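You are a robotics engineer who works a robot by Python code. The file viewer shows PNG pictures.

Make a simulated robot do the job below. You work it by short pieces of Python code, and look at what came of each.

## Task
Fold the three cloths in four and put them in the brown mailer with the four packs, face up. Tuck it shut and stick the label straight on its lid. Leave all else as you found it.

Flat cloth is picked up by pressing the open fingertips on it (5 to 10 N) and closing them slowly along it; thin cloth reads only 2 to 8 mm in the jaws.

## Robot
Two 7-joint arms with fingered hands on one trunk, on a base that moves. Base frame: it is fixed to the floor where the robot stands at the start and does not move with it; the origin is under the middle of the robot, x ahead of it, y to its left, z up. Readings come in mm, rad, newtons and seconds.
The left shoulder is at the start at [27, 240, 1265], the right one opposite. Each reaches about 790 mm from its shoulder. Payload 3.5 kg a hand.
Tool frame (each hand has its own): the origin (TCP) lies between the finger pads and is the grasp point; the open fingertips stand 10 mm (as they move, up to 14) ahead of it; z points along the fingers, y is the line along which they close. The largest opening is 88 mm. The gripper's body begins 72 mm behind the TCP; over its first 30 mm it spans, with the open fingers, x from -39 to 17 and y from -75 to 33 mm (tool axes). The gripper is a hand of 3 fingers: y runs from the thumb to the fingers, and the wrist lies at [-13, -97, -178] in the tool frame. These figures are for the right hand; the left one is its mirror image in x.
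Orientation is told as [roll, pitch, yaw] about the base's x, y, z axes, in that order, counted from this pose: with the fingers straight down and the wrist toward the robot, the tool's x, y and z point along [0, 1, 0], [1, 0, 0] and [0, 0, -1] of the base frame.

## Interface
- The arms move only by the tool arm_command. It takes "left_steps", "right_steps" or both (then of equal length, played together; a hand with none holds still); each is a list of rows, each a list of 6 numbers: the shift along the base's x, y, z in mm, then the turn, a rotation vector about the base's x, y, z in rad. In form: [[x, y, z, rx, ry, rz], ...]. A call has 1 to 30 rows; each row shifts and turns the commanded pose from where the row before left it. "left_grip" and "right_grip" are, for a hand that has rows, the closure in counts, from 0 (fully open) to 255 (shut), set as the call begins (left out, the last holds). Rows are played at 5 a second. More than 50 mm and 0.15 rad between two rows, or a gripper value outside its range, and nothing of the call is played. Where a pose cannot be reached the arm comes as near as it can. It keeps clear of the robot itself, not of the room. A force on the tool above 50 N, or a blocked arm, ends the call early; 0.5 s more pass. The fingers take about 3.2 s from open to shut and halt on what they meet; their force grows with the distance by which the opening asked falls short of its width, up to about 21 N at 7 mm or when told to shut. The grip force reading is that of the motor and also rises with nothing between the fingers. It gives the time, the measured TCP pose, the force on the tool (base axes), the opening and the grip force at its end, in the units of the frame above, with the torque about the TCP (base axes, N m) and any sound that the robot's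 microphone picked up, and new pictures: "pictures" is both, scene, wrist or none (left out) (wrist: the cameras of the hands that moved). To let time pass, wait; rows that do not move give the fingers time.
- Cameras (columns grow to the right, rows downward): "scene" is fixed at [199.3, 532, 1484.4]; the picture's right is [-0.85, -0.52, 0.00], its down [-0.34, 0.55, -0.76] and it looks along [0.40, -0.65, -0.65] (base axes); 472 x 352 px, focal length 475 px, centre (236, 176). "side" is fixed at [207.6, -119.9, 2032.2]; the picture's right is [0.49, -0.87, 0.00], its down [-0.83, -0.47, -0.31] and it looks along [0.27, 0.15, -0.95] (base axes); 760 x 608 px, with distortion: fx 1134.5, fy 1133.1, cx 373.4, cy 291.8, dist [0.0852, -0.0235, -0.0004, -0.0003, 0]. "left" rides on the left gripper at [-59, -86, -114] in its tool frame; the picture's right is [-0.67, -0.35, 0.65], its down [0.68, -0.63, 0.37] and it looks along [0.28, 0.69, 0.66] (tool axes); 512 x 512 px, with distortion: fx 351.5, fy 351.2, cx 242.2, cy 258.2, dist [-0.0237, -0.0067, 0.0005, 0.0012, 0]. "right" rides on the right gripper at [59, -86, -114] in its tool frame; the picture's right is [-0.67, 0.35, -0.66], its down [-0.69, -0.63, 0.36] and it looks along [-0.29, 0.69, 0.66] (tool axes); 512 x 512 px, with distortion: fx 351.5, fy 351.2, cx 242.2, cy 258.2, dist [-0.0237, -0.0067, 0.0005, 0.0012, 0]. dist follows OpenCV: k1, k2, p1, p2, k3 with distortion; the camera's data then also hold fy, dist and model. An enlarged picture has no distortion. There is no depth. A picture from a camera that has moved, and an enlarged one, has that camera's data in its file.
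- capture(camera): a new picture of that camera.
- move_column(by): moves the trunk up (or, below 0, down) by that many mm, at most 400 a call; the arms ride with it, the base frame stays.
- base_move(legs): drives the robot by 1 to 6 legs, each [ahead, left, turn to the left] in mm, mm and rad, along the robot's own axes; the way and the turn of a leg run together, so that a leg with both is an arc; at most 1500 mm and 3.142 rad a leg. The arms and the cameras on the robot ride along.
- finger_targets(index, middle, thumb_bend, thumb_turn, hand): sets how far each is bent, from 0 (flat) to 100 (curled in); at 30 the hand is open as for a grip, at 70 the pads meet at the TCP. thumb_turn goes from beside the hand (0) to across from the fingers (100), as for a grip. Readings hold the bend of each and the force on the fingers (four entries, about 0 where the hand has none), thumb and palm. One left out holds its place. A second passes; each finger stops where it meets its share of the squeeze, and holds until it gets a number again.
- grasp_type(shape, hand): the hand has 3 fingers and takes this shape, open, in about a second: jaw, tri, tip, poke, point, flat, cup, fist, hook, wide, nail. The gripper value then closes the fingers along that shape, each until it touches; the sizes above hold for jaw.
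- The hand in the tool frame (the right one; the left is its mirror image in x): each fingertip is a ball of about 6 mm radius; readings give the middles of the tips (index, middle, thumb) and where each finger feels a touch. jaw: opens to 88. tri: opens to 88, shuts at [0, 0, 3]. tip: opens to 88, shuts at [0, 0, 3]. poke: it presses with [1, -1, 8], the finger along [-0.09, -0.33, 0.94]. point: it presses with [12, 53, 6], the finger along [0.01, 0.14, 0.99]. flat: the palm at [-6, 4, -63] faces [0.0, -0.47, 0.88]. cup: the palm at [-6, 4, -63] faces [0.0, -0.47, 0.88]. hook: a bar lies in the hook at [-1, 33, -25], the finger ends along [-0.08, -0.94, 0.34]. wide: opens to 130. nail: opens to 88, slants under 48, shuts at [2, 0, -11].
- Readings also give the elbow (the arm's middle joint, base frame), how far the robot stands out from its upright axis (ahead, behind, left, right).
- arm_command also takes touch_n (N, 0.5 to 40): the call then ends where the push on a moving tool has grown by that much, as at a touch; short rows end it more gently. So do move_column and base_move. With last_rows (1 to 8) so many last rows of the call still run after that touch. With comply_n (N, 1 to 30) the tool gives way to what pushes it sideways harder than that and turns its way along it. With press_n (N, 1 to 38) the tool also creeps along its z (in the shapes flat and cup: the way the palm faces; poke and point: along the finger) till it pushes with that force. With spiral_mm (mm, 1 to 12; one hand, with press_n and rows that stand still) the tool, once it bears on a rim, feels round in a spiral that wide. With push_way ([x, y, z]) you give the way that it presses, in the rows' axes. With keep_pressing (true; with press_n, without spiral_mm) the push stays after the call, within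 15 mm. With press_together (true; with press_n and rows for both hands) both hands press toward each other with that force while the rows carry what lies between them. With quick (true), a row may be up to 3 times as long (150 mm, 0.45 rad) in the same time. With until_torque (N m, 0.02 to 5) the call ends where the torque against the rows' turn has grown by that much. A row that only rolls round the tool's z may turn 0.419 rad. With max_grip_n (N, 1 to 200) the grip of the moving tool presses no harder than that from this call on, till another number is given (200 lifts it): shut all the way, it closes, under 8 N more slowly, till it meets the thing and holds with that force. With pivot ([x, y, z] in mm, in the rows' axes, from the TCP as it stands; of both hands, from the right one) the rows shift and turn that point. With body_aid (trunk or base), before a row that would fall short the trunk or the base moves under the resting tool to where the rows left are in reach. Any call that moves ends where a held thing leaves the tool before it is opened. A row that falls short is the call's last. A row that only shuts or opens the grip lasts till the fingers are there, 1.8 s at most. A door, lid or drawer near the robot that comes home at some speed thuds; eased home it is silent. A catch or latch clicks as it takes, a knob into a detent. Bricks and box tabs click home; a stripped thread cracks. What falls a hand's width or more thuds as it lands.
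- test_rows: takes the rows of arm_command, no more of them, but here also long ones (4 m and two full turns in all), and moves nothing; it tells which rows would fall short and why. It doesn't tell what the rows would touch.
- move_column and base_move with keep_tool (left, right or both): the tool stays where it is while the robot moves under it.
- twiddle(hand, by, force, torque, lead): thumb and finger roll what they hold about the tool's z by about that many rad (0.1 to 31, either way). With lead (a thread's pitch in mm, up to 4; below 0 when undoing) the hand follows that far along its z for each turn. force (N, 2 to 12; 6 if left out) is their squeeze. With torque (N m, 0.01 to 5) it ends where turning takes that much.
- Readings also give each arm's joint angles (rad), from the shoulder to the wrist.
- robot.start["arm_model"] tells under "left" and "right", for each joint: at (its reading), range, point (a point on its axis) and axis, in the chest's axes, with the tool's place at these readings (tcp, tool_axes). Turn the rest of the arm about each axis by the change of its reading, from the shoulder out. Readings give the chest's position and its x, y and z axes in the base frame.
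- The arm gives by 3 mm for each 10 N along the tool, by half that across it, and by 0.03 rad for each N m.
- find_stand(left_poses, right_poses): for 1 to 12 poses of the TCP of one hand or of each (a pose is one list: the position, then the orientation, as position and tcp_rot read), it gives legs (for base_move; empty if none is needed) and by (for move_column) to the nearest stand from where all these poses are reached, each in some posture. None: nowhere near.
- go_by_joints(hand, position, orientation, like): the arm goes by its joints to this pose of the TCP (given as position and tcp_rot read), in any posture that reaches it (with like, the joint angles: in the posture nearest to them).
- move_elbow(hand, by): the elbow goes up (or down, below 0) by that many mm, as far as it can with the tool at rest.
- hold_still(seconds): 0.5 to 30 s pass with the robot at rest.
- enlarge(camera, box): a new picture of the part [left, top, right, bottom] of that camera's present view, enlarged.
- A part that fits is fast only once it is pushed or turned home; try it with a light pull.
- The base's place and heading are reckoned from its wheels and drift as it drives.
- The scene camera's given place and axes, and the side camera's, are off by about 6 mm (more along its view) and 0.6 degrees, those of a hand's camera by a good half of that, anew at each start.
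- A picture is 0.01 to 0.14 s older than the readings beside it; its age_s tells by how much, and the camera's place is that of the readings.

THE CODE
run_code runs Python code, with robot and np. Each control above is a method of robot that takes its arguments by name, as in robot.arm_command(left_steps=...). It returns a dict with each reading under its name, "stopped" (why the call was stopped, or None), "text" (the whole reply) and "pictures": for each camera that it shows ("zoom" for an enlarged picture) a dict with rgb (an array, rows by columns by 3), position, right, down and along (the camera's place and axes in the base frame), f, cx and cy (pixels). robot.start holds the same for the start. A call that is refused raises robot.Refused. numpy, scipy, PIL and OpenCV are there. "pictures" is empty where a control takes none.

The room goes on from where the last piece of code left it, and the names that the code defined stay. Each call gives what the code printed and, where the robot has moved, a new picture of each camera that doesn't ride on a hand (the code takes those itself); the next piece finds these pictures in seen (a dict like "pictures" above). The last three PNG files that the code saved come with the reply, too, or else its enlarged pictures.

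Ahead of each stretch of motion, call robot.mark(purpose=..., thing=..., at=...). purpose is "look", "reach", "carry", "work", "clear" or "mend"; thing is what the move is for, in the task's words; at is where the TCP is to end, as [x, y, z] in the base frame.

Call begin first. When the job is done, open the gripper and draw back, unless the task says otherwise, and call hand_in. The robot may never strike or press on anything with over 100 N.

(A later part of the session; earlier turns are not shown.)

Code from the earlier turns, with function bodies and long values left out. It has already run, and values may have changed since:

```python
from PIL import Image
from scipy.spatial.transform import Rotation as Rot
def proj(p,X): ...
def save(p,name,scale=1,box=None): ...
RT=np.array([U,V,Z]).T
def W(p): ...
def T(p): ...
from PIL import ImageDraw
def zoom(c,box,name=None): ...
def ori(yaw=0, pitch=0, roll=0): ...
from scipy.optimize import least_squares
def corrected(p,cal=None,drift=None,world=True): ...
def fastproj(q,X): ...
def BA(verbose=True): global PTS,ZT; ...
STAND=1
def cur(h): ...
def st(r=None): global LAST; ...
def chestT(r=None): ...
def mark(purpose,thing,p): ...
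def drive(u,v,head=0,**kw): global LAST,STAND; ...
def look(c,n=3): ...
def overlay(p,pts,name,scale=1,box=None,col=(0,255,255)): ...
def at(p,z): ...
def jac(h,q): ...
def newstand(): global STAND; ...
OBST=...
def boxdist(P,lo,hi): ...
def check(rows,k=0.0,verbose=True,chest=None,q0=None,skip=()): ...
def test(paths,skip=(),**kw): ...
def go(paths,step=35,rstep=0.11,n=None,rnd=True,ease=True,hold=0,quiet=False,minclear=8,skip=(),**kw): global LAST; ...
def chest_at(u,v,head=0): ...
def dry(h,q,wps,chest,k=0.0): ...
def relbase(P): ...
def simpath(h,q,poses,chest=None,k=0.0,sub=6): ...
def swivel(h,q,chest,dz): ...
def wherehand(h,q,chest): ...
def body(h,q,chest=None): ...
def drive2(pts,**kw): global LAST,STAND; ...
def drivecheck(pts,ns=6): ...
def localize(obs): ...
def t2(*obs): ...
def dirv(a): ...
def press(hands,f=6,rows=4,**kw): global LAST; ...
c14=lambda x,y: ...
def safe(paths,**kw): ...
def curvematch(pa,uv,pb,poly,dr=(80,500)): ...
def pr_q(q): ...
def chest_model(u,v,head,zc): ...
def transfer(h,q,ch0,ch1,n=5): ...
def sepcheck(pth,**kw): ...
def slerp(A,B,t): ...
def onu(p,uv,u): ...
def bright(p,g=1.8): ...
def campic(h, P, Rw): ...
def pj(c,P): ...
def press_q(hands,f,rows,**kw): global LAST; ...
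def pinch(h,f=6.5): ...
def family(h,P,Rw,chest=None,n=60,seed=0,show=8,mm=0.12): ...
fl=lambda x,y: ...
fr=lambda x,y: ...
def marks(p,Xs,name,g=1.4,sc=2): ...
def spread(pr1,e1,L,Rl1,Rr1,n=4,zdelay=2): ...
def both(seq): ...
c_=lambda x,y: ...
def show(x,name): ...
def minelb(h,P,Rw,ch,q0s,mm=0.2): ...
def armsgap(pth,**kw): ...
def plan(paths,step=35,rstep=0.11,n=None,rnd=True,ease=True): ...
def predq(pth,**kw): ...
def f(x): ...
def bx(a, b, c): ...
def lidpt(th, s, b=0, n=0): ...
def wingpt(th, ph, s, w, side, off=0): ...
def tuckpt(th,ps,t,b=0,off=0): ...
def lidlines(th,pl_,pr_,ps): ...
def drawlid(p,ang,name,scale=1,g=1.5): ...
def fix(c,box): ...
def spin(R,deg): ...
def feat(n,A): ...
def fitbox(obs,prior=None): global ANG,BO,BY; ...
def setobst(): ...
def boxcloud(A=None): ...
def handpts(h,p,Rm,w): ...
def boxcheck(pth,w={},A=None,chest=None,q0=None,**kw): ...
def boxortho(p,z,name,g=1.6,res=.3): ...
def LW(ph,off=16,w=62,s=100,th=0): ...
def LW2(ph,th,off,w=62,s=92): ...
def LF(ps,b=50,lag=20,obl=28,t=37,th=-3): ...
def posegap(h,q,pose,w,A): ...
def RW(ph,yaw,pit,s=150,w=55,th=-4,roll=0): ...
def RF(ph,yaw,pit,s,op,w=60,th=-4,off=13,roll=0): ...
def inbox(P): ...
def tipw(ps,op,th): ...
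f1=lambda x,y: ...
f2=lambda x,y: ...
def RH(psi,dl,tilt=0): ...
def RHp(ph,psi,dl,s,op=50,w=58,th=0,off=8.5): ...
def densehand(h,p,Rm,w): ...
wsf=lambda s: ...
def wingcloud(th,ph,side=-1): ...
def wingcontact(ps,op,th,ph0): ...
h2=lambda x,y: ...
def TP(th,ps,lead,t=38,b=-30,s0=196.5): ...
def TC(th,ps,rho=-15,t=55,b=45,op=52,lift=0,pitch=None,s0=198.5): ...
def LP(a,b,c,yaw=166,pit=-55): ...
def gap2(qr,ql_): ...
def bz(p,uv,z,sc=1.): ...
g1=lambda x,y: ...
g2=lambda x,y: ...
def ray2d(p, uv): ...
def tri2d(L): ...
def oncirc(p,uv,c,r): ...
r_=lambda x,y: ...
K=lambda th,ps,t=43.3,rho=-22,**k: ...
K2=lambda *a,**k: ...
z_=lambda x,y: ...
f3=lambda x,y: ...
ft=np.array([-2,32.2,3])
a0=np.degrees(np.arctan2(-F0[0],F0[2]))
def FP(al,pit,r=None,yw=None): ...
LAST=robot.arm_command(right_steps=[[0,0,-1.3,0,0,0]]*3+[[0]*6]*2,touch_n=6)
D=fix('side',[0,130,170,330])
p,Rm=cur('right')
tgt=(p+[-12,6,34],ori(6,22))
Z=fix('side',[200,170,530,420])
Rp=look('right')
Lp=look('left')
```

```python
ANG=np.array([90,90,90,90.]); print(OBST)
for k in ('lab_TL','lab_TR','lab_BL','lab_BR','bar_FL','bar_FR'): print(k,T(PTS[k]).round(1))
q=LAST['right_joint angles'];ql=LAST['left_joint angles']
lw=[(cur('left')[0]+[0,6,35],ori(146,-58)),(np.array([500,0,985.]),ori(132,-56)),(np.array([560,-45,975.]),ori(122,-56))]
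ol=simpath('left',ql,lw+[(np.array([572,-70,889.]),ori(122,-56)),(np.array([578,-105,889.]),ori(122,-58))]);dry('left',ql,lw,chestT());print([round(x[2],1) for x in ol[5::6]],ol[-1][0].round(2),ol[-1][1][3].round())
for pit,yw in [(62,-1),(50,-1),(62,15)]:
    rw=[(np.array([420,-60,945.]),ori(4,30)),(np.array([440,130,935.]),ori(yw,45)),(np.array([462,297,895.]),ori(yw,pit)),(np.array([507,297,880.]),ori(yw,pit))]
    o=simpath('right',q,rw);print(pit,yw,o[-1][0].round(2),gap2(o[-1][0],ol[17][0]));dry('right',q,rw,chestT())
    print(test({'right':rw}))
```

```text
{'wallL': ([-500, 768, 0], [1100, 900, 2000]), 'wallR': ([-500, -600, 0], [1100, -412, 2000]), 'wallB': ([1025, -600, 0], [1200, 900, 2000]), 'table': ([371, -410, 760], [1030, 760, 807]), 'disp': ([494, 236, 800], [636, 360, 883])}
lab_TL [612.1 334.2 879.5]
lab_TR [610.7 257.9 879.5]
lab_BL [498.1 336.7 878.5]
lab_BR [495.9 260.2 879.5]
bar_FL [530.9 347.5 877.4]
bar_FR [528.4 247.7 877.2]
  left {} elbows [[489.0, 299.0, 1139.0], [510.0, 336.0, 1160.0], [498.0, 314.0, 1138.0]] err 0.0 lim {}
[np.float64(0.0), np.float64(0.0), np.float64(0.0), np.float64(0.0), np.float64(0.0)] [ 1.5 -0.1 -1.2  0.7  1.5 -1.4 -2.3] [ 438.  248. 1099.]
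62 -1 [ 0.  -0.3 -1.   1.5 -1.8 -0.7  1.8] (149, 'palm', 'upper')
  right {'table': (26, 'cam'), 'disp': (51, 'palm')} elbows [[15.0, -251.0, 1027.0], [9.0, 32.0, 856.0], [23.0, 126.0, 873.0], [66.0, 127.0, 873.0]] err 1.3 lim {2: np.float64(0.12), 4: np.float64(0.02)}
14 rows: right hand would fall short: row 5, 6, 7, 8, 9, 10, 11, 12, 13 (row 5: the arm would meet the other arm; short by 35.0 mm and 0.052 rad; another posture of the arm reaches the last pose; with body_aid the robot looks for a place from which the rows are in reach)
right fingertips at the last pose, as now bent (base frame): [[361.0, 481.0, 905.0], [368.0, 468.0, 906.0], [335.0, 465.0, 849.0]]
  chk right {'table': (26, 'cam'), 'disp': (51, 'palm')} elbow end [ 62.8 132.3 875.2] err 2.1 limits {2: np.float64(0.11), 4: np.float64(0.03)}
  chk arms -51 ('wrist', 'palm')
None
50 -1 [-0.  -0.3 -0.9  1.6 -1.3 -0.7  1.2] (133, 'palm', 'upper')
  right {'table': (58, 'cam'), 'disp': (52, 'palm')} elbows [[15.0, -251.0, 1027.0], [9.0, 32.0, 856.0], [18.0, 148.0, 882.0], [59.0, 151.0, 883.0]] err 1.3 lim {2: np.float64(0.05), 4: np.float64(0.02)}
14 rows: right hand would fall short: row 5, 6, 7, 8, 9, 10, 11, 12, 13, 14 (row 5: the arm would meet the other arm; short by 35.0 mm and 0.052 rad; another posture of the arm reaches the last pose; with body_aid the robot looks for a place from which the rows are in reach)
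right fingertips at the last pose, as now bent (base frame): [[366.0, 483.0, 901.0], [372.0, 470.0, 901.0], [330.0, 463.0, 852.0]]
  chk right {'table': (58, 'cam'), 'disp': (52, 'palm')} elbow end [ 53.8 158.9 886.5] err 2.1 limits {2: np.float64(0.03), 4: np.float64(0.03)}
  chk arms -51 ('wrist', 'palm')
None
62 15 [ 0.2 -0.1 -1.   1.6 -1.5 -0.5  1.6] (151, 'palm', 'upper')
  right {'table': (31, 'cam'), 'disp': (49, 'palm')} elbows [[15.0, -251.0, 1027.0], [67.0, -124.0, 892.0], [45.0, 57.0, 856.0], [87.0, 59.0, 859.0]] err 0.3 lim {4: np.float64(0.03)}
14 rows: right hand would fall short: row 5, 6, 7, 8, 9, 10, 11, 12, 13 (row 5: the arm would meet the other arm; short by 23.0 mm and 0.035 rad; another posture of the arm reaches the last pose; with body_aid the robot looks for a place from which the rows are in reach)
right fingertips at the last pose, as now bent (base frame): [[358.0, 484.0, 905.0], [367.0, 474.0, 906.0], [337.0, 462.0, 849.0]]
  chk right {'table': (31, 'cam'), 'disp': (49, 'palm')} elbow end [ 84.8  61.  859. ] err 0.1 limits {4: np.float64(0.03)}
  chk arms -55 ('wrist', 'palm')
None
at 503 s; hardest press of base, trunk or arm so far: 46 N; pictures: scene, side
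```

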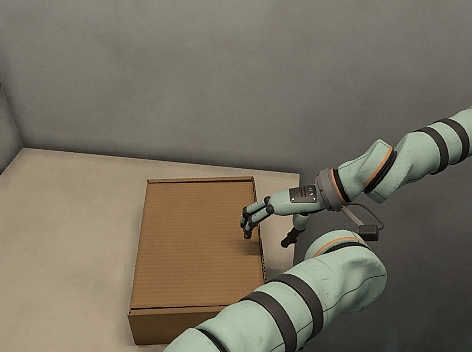

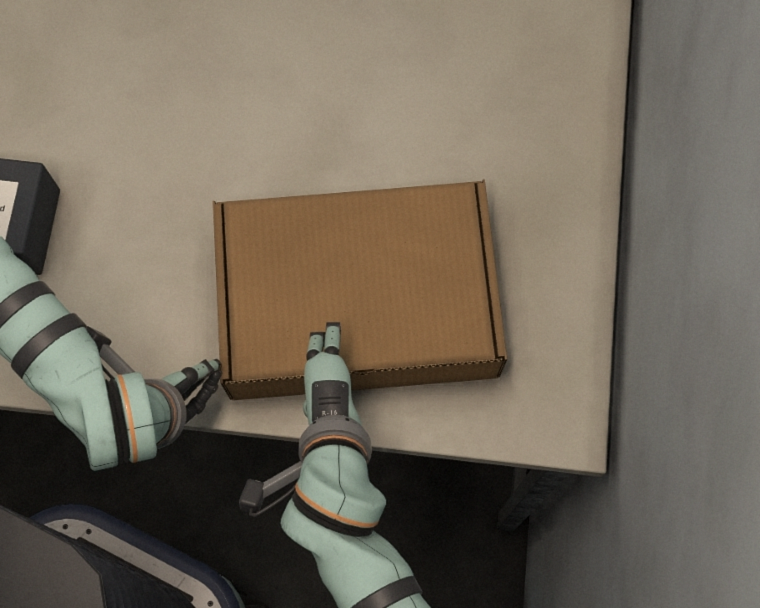

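```python
c0=cur('right')
for pit,yw in [(62,-1),(50,-1)]:
    lw=[(cur('left')[0]+[6,4,50],ori(144,-58)),(np.array([520,-10,990.]),ori(128,-56)),(np.array([556,-40,980.]),ori(123,-56)),(np.array([560,-45,975.]),ori(122,-56)),(np.array([560,-45,975.]),ori(122,-56))]
    rw=[(c0[0]+[0,2,12],c0[1]),(np.array([430,-70,950.]),ori(8,26)),(np.array([450,120,940.]),ori(8,36)),(np.array([466,290,897.]),ori(yw,pit)),(np.array([507,297,880.]),ori(yw,pit))]
    test({'left':lw,'right':rw})
```

```text
17 rows: every row is in reach
  chk left {} elbow end [ 497.7  314.2 1139.2] err 0.3 limits {}
  chk right {'table': (26, 'cam'), 'disp': (51, 'palm')} elbow end [153.   43.7 874. ] err 0.2 limits {4: np.float64(0.04)}
  chk arms 53 ('palm', 'palm')
17 rows: every row is in reach
  chk left {} elbow end [ 497.7  314.2 1139.2] err 0.3 limits {}
  chk right {'table': (58, 'cam'), 'disp': (52, 'palm')} elbow end [164.1  42.9 878.2] err 0.2 limits {4: np.float64(0.04)}
  chk arms 54 ('palm', 'palm')
at 503 s; hardest press of base, trunk or arm so far: 46 N; pictures: scene, side
```

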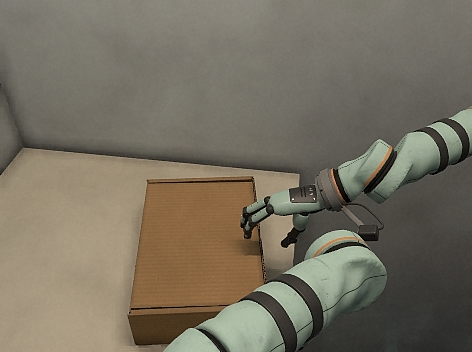

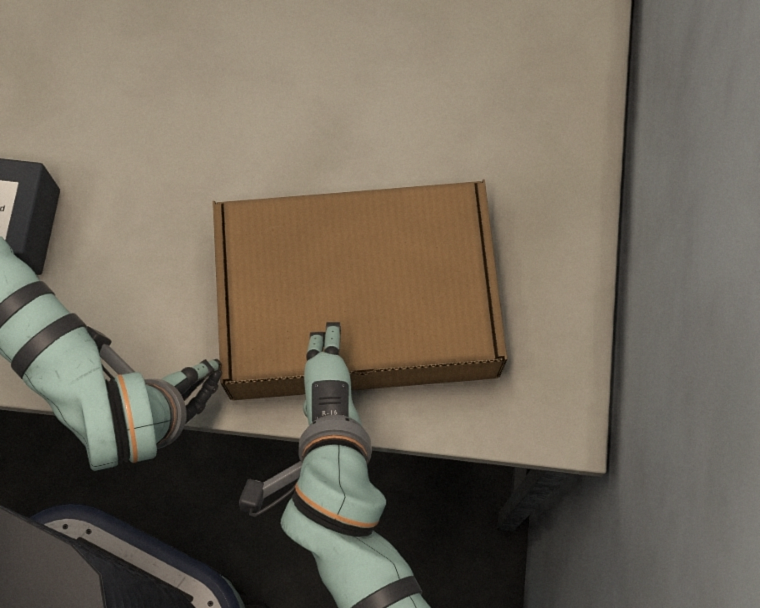

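```python
lw=[(cur('left')[0]+[6,6,50],ori(144,-58)),(np.array([520,-10,990.]),ori(128,-56)),(np.array([556,-40,982.]),ori(123,-56)),(np.array([560,-45,978.]),ori(122,-56))]
rw=[(c0[0]+[2,2,12],c0[1]),(np.array([440,-70,950.]),ori(8,28)),(np.array([470,125,935.]),ori(6,46)),(np.array([470,297,891.]),ori(-1,64))]
pth={'left':lw,'right':rw};test(pth,step=32)
mark('reach','label',rw[-1][0])
go(pth,step=32,right_grip=140)
Rp=look('right');save(bright(Rp,1.4),'c.png',.67);Lp=look('left');save(bright(Lp,1.4),'b.png',.5)
```

```text
18 rows: every row is in reach
  chk left {} elbow end [ 497.9  314.2 1141. ] err 0.2 limits {}
  chk right {'table': (51, 'cam')} elbow end [ 94.4  59.7 860.3] err 0.3 limits {4: np.float64(0.09)}
  chk arms 47 ('palm', 'palm')
t 508.0 stopped None base [ 81.9 267.1 -21. ] chest [  94.1  262.  1160.3] bow 7.4 out [570.0, 250.0, 300.0, 300.0] trunk [-237.0, 218.0]
  left [561.  -44.9 975.2] ypr [121.7 -55.6  -0.2] F [-0.3  0.7  0.5] w 2.3 gf 3.1 ff [0.0, 0.0, 0.0, 0.1, 0.1, 0.0] elb [ 497.8  313.8 1143. ] q [1.6, 0.27, -1.17, 1.27, 1.73, -1.65, -1.98]
  right [470.7 297.3 890.3] ypr [-1.4 63.9  0.4] F [ 3.8 -0.3  2.1] w 38.9 gf 0.0 ff [0.0, 0.0, 0.0, 0.0, 0.0, 0.0] elb [110.1  48.8 862. ] q [0.29, -0.05, -1.27, 1.65, -1.23, -1.18, 1.81]
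  >> left joints allow a turn about the tool's z of: [3.316, -2.269] | right joints allow a turn about the tool's z of: [0.0, -2.967] | hardest press of base, trunk or arm so far: 46 N | stops so far: 2
at 508 s; hardest press of base, trunk or arm so far: 46 N; pictures: scene, side, c.png, b.png
```

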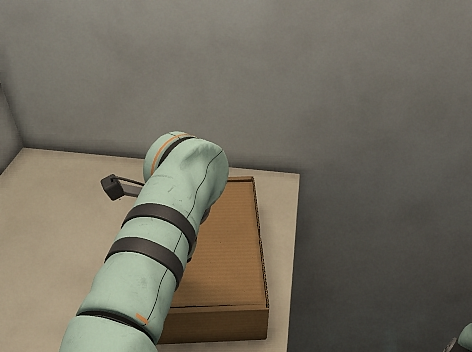

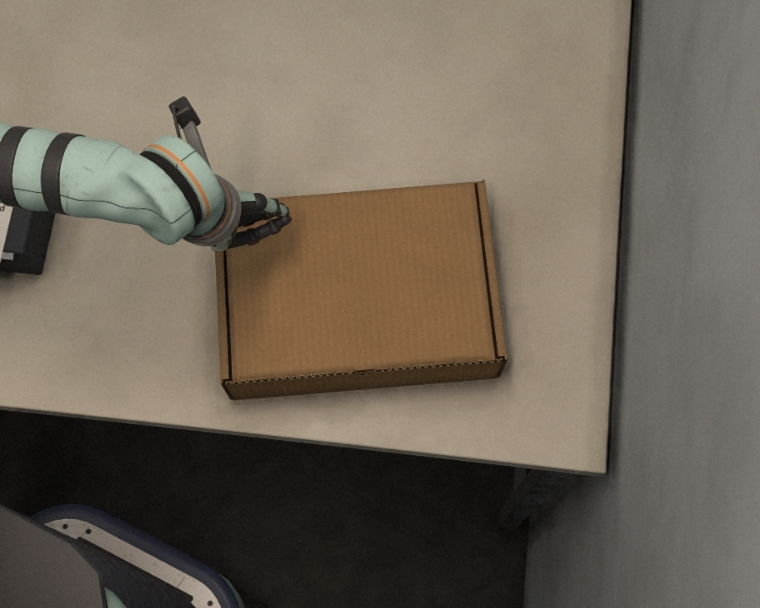

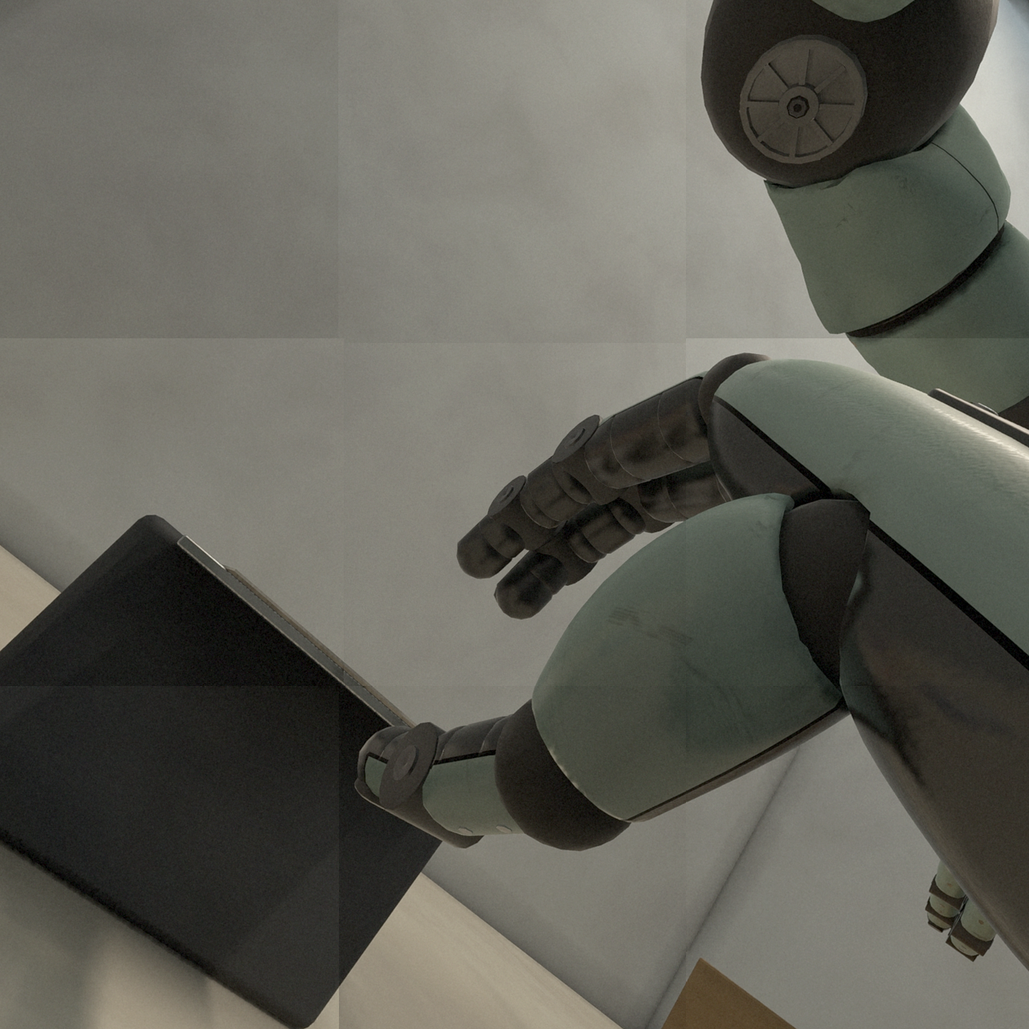

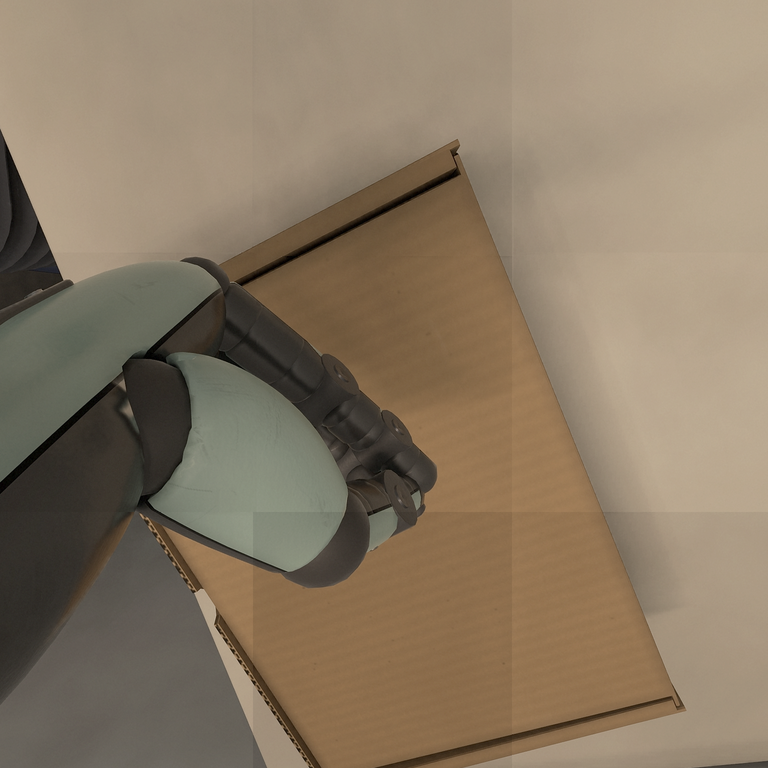

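```python
def dots(p,P,name,scale=1,g=1.5,box=None):
    q=corrected(p);I=Image.fromarray(bright(p,g)['rgb']).convert('RGB');I=I.resize((int(I.width*scale),int(I.height*scale)),Image.LANCZOS);d=ImageDraw.Draw(I)
    for k,X in P.items():
        u=(np.ravel(proj(q,np.array([W(X)])))+.5)*scale;d.ellipse([u[0]-3,u[1]-3,u[0]+3,u[1]+3],outline=(0,255,255));d.text((u[0]+5,u[1]-12),k,fill=(255,255,0))
    if box: I=I.crop(box)
    I.save(name)
Zr=zoom('right',[60,230,260,430]);Zr['cam']='right';Zr['stand']=STAND
PP={k:T(PTS[k]) for k in ('lab_TL','lab_TR','lab_BL','lab_BR','bar_FL','bar_FR')}
dots(Zr,PP,'a.png',2,2.2)
D=fix('side',[0,170,110,300]);dots(D,PP,'b.png',1.3,1.5)
print(T(corrected(Zr)['position']))
```

```text
[336.1 355.  866.4]
at 508 s; hardest press of base, trunk or arm so far: 46 N; pictures: a.png, b.png
```

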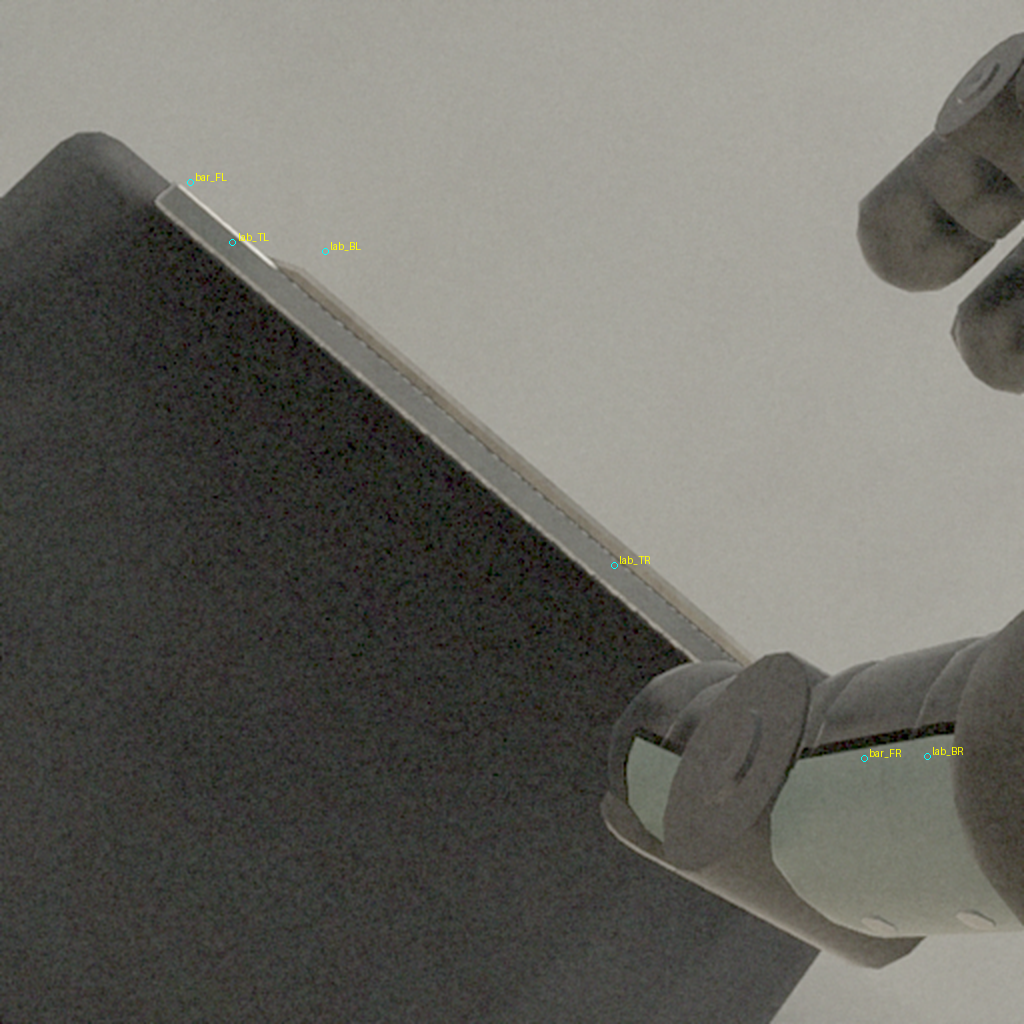

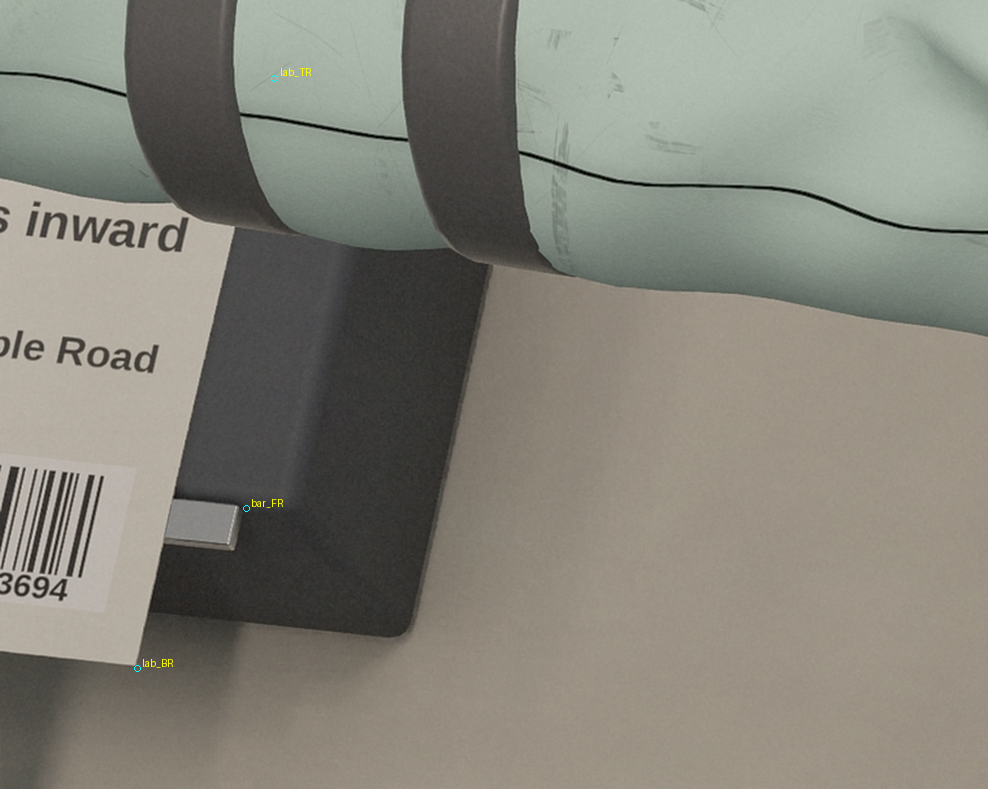

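```python
G=(np.array([506.8,298.4,879.8]),ori(-1.2,65))
mark('reach','label',G[0])
go({'right':[(np.array([490,298,883.]),ori(-1.2,65)),G]},step=12,skip=('disp',),quiet=True)
LAST=robot.arm_command(right_steps=[[0]*6],right_grip=255,max_grip_n=8);st();print(LAST.get('right_touch'),LAST['right_fingertips'])
Zr=zoom('right',[40,200,300,460]);save(bright(Zr,2),'a.png',1.8)
D=fix('side',[0,170,110,300]);save(bright(D,1.4),'b.png')
```

```text
t 512.0 stopped None base [ 81.9 267.1 -21. ] chest [  94.3  262.1 1160.1] bow 7.4 out [570.0, 250.0, 300.0, 300.0] trunk [-237.0, 218.0]
  left [561.  -44.4 975.6] ypr [121.7 -55.6  -0.2] F [0.4 0.6 0.1] w 2.6 gf 21.0 ff [0.0, 0.0, 0.1, 0.1, 0.0, 0.0] elb [ 498.2  314.7 1144. ] q [1.6, 0.27, -1.17, 1.28, 1.73, -1.65, -1.98]
  right [506.6 298.6 879.9] ypr [-1.2 65.1  0.1] F [ 3.6 -1.1  1.8] w 0.0 gf 7.9 ff [3.3, 5.5, 0.0, 0.1, 6.8, 0.0] elb [160.   40.8 876. ] q [0.47, -0.07, -1.3, 1.5, -1.12, -1.3, 1.96]
  >> right joints allow a turn about the tool's z of: [0.0, -2.443] | hardest press of base, trunk or arm so far: 46 N | stops so far: 2
[[5.1, 1.4, 4.5], [-10.6, 1.2, 4.4], [0.0, -0.5, 0.4]] [[5.3, 5.6, 2.8], [-9.1, 4.6, 3.6], [-0.5, -5.2, 3.6]]
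at 512 s; hardest press of base, trunk or arm so far: 46 N; pictures: scene, side, a.png, b.png
```

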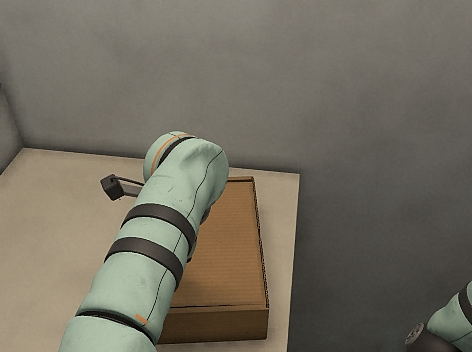

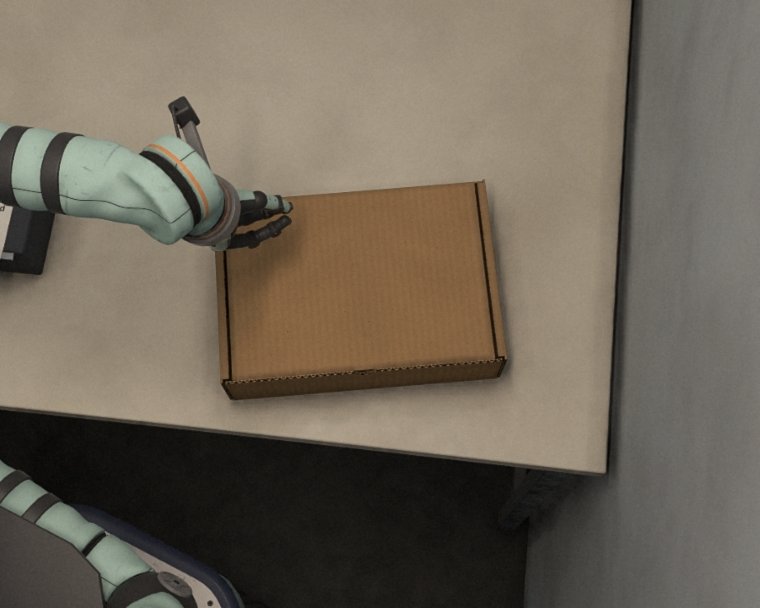

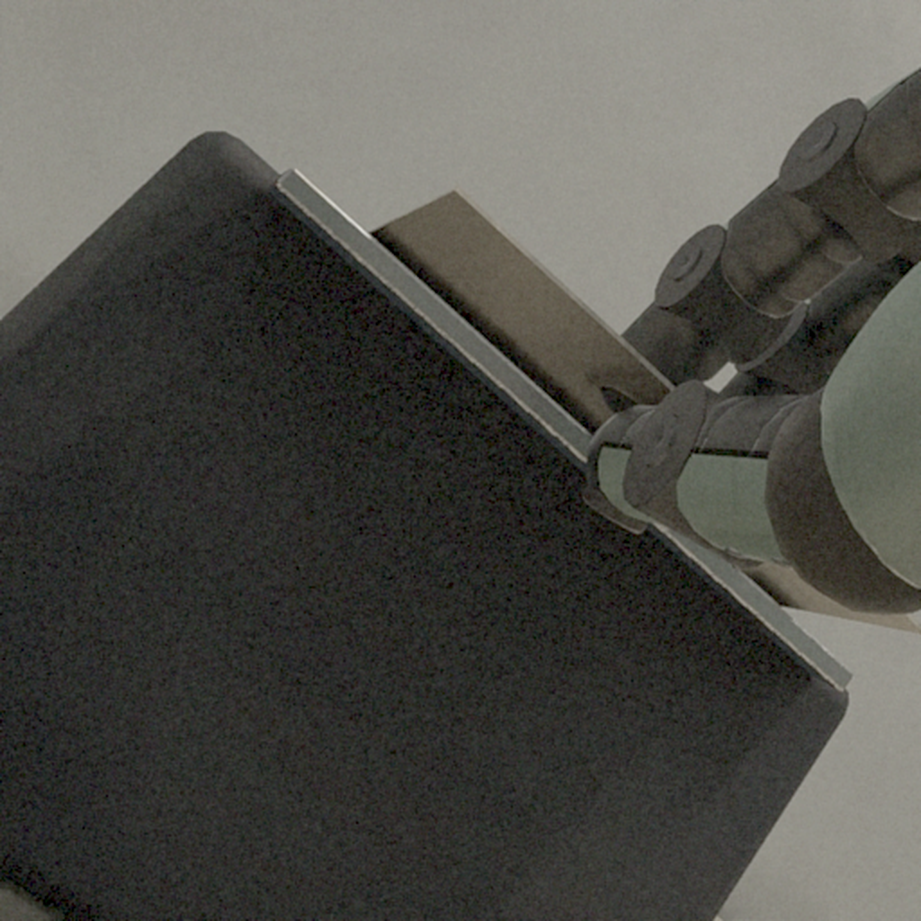

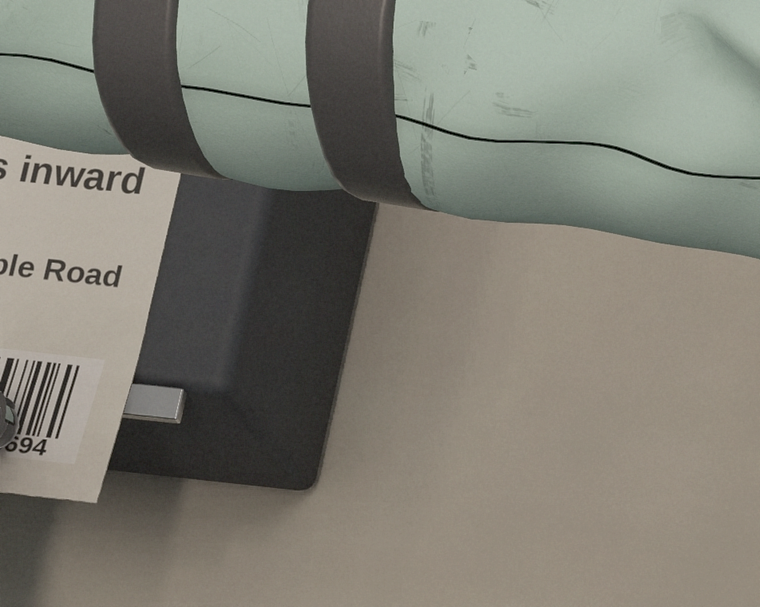

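```python
def PL(l,al,pit,free=12.):
    a=np.radians(al);R_=ori(-1.2,pit);du=l-(l+free)*np.cos(a)
    return (np.array([521+du,298.3-du*.021,878+(l+free)*np.sin(a)])-RT.T@R_@[0,0,3],R_)
wp=[PL(3,42,60),PL(25,50,54),PL(50,50,50)]
mark('work','label',wp[-1][0])
go({'right':wp},step=7,rstep=.05,skip=('disp',),touch_n=7);print(LAST.get('right_touch'))
Rp=look('right');save(bright(Rp,1.7),'a.png',.67)
D=fix('side',[0,170,110,300]);save(bright(D,1.4),'b.png')
```

```text
t 514.8 stopped None base [ 81.9 267.1 -21. ] chest [  94.5  262.1 1160.6] bow 7.4 out [570.0, 250.0, 300.0, 310.0] trunk [-237.0, 218.0]
  left [561.1 -44.4 975.6] ypr [121.7 -55.6  -0.2] F [-0.1  0.6  0.7] w 1.7 gf 15.3 ff [0.0, 0.0, 0.1, 0.0, 0.1, 0.0] elb [ 498.2  314.7 1144. ] q [1.6, 0.27, -1.17, 1.28, 1.73, -1.65, -1.98]
  right [528.8 298.1 927.2] ypr [-1.4 50.3  0.2] F [ 1.5  0.3 -1.1] w 0.0 gf 7.8 ff [4.5, 3.6, 0.1, 0.1, 8.3, 0.1] elb [218.3  32.4 906. ] q [0.7, -0.07, -1.25, 1.71, -0.46, -1.52, 1.68]
  >> right joints allow a turn about the tool's z of: [0.175, -2.094] | hardest press of base, trunk or arm so far: 46 N | stops so far: 2
[[5.9, 0.1, 2.9], [-7.7, -0.6, 2.7], [0.4, -0.1, 3.4]]
at 515 s; hardest press of base, trunk or arm so far: 46 N; pictures: scene, side, a.png, b.png
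```

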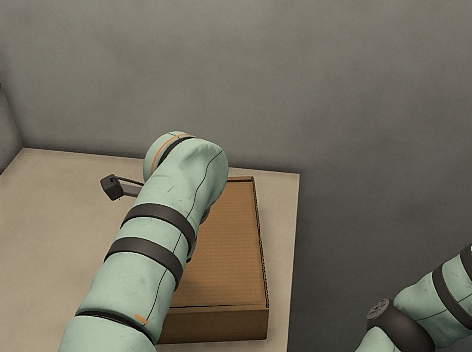

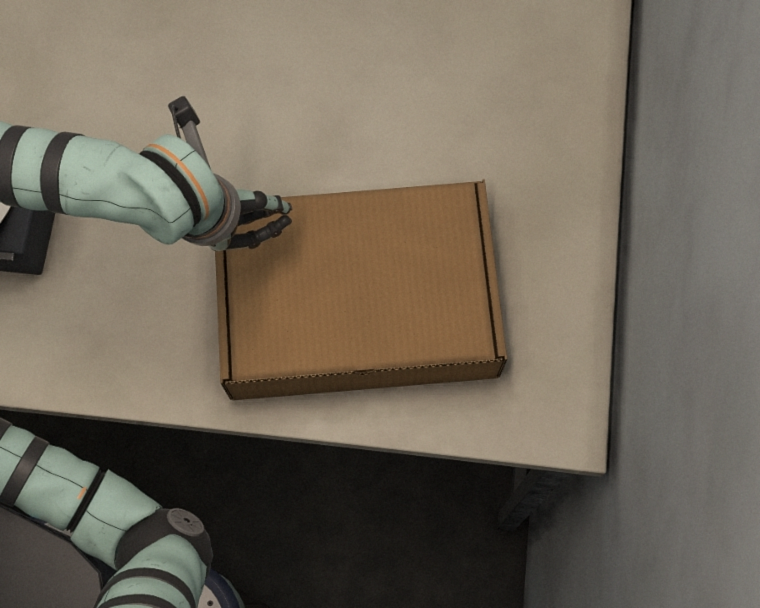

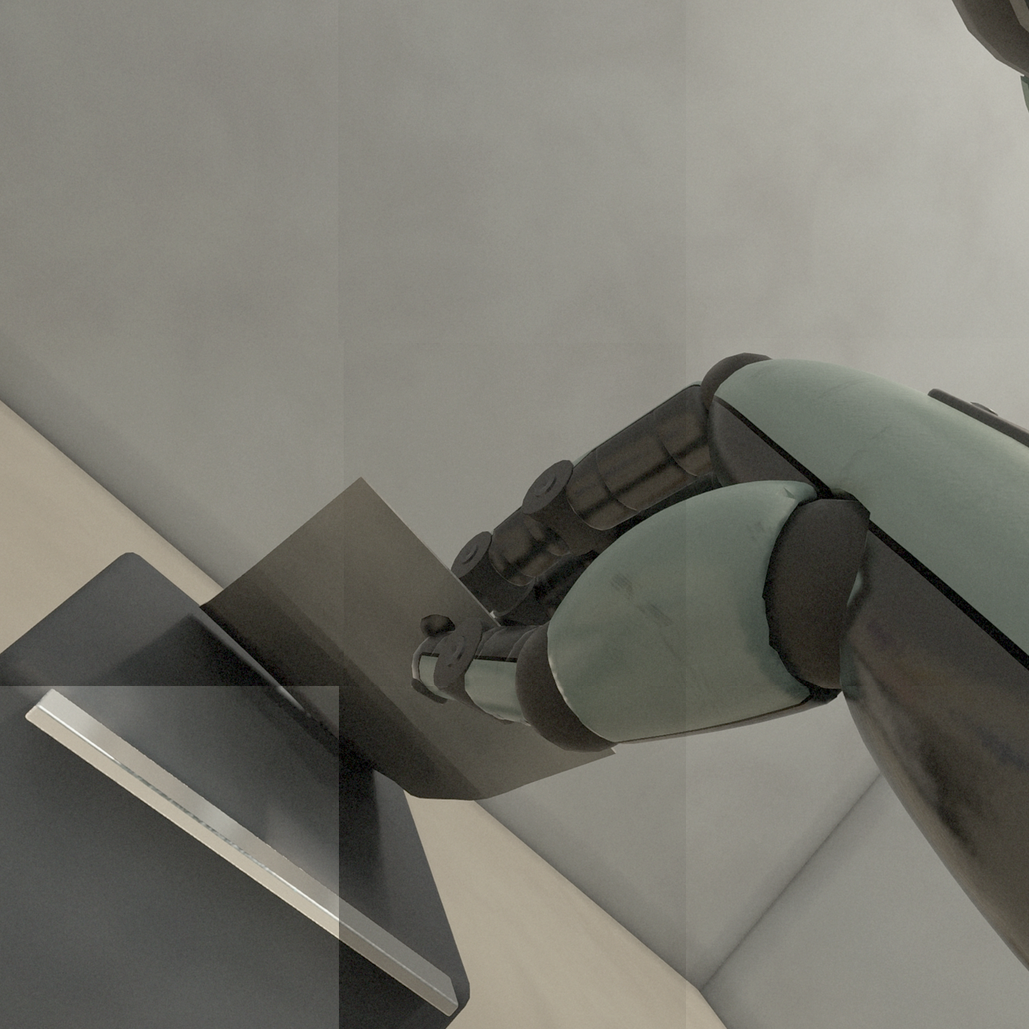

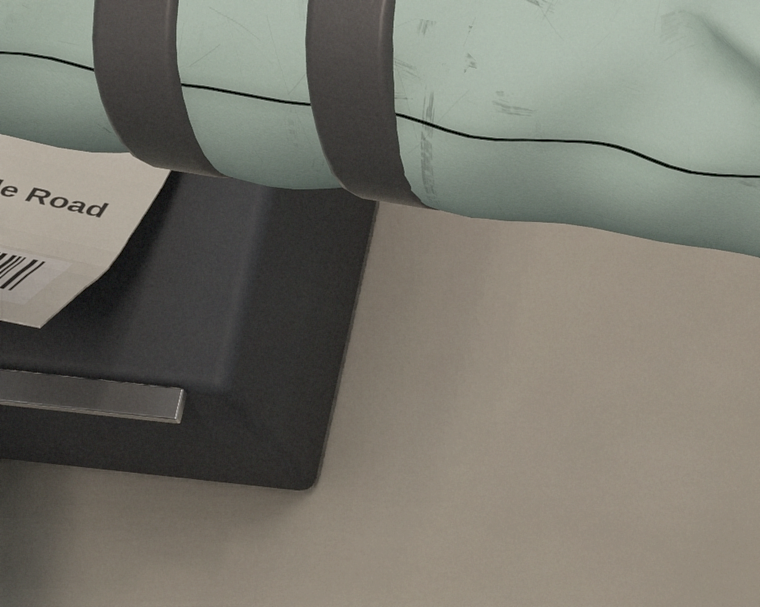

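```python
wp=[PL(75,52,50),(np.array([535,296,985.]),ori(-1.2,52))]
mark('work','label',wp[-1][0])
go({'right':wp},step=12,rstep=.05,skip=('disp',),touch_n=7);print(LAST.get('right_touch'))
Rp=look('right');save(bright(Rp,1.7),'a.png',.67)
D=fix('side',[0,150,130,320]);save(bright(D,1.4),'b.png')
```

```text
t 517.7 stopped None base [ 81.9 267.1 -21. ] chest [  94.7  262.  1160.5] bow 7.4 out [570.0, 250.0, 300.0, 310.0] trunk [-237.0, 218.0]
  left [561.1 -44.4 975.5] ypr [121.7 -55.6  -0.2] F [-0.3 -0.2  1.1] w 0.7 gf 2.8 ff [0.0, 0.0, 0.0, 0.0, 0.0, 0.1] elb [ 498.2  314.7 1144. ] q [1.6, 0.27, -1.17, 1.28, 1.73, -1.65, -1.98]
  right [534.9 295.8 985.3] ypr [-1.2 51.5 -0.1] F [ 2.3 -1.1 -2.2] w 0.0 gf 7.6 ff [4.4, 3.6, 0.0, 0.0, 8.3, 0.0] elb [266.2  19.8 943. ] q [0.91, -0.05, -1.25, 1.81, -0.21, -1.73, 1.74]
  >> right joints allow a turn about the tool's z of: [0.349, -1.745] | hardest press of base, trunk or arm so far: 46 N | stops so far: 2
[[6.6, 0.5, 2.6], [-7.2, -0.3, 2.5], [-0.2, 0.0, 3.5]]
at 518 s; hardest press of base, trunk or arm so far: 46 N; pictures: scene, side, a.png, b.png
```

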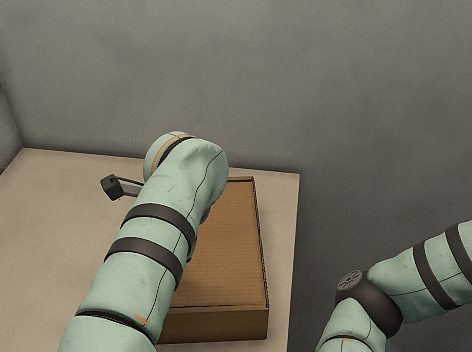

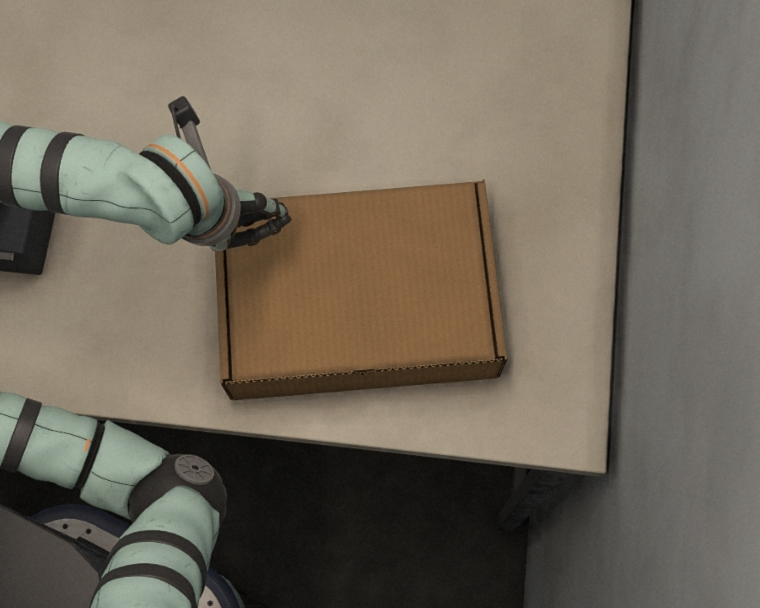

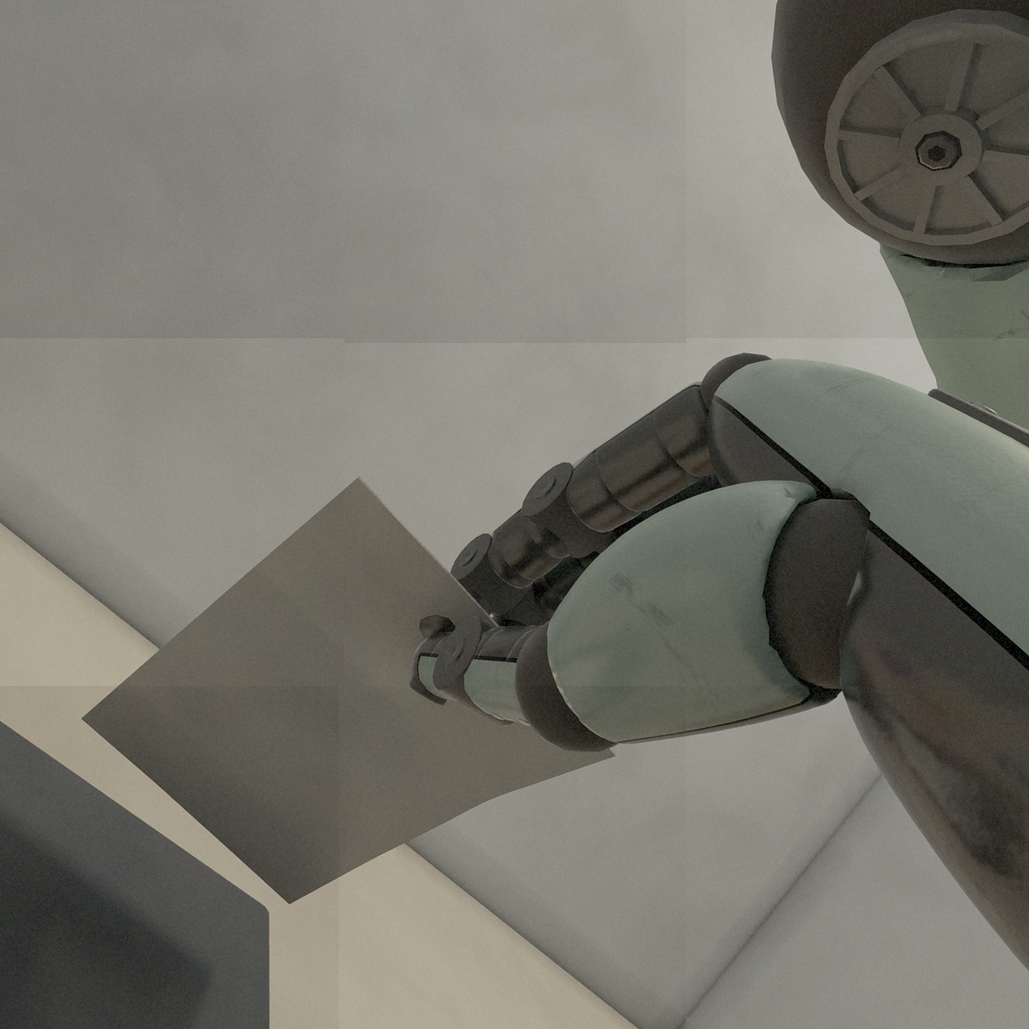

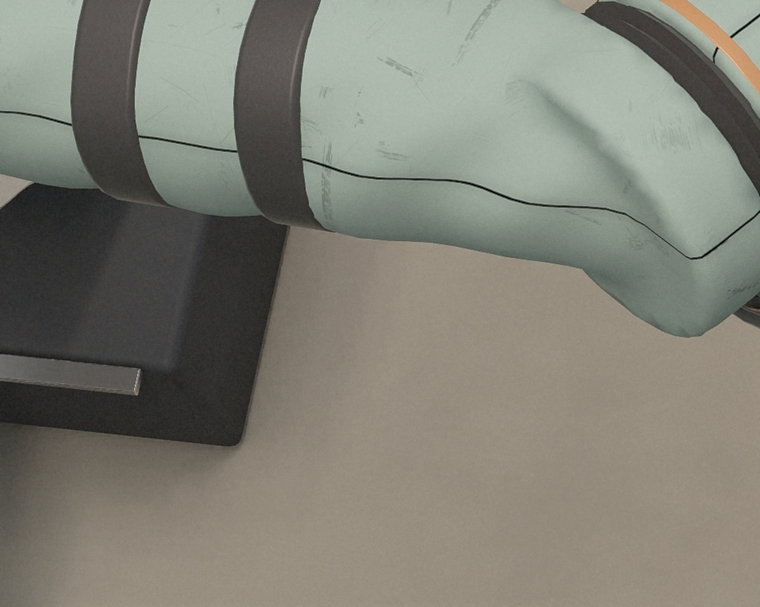

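```python
Zr=zoom('right',[20,215,330,465]);Zr['cam']='right';Zr['stand']=STAND;save(bright(Zr,2),'a.png',2.4);print(Zr['rgb'].shape)
def labpts(x,L=114.,Wd=76.,sb=38.):
    # tool frame; x: near-edge centre(3), rotvec(3), bends(2)
    Rl=Rot.from_rotvec(x[3:6]).as_matrix();o=x[:3];b1,b2=x[6],x[6]+x[7]
    c=[np.zeros(3),np.array([0,0,sb])];c.append(c[1]+sb*np.array([0,np.sin(b1),np.cos(b1)]));c.append(c[2]+(L-2*sb)*np.array([0,np.sin(b2),np.cos(b2)]))
    return {(i,s):o+Rl@(c[i]+[s*Wd/2,0,0]) for i in range(4) for s in (1,-1)}
def fitlab(obs):
    p,Rm=cur('right');cs=[corrected(o[0]) for o in obs]
    def f(x):
        P=labpts(x);r=[]
        for c,(pp,k,uv) in zip(cs,obs):
            X=W(p+RT.T@Rm@P[k]);r.append((np.ravel(fastproj(c,X))-uv)*np.linalg.norm(X-c['position'])/c['f'])
        n=Rot.from_rotvec(x[3:6]).apply([0,1,0])
        return np.r_[np.concatenate(r),n@(x[:3]-[0,0,3])*.5,x[6]*2,x[7]*4]
    s=least_squares(f,np.r_[0,0,-9,0,0,0,0,0]);print('near centre',s.x[:3].round(1),'rot',np.degrees(s.x[3:6]).round(1),'bends',np.degrees(s.x[6:]).round(1),'res',s.fun.round(1));return s.x
f3=lambda x,y:(x/.67-.5,y/.67-.5)
LX=fitlab([(Rp,(0,1),f3(358.5,478)),(Rp,(0,-1),f3(613.5,756)),(Rp,(3,-1),f3(289,903.5)),(Rp,(3,1),f3(82,718)),(Rp,(1,-1),f3(487,800))])
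p,Rm=cur('right');print({k:(p+RT.T@Rm@v).round(1).tolist() for k,v in labpts(LX).items()})
```

```text
(512, 512, 3)
near centre [  1.    1.5 -13.1] rot [ 8.  -1.7  6.4] bends [-9.7 -1.3] res [ 0.1  0.1 -0.  -0.2 -0.1  0.   0.1  0.  -0.  -0.1 -0.4 -0.3 -0.1]
{(0, 1): [530.1, 334.6, 997.0], (0, -1): [521.1, 259.3, 992.3], (1, 1): [556.2, 333.2, 969.4], (1, -1): [547.2, 257.9, 964.7], (2, 1): [577.3, 332.6, 937.8], (2, -1): [568.3, 257.3, 933.2], (3, 1): [597.8, 332.2, 905.8], (3, -1): [588.7, 256.8, 901.1]}
at 518 s; hardest press of base, trunk or arm so far: 46 N; pictures: a.png
```

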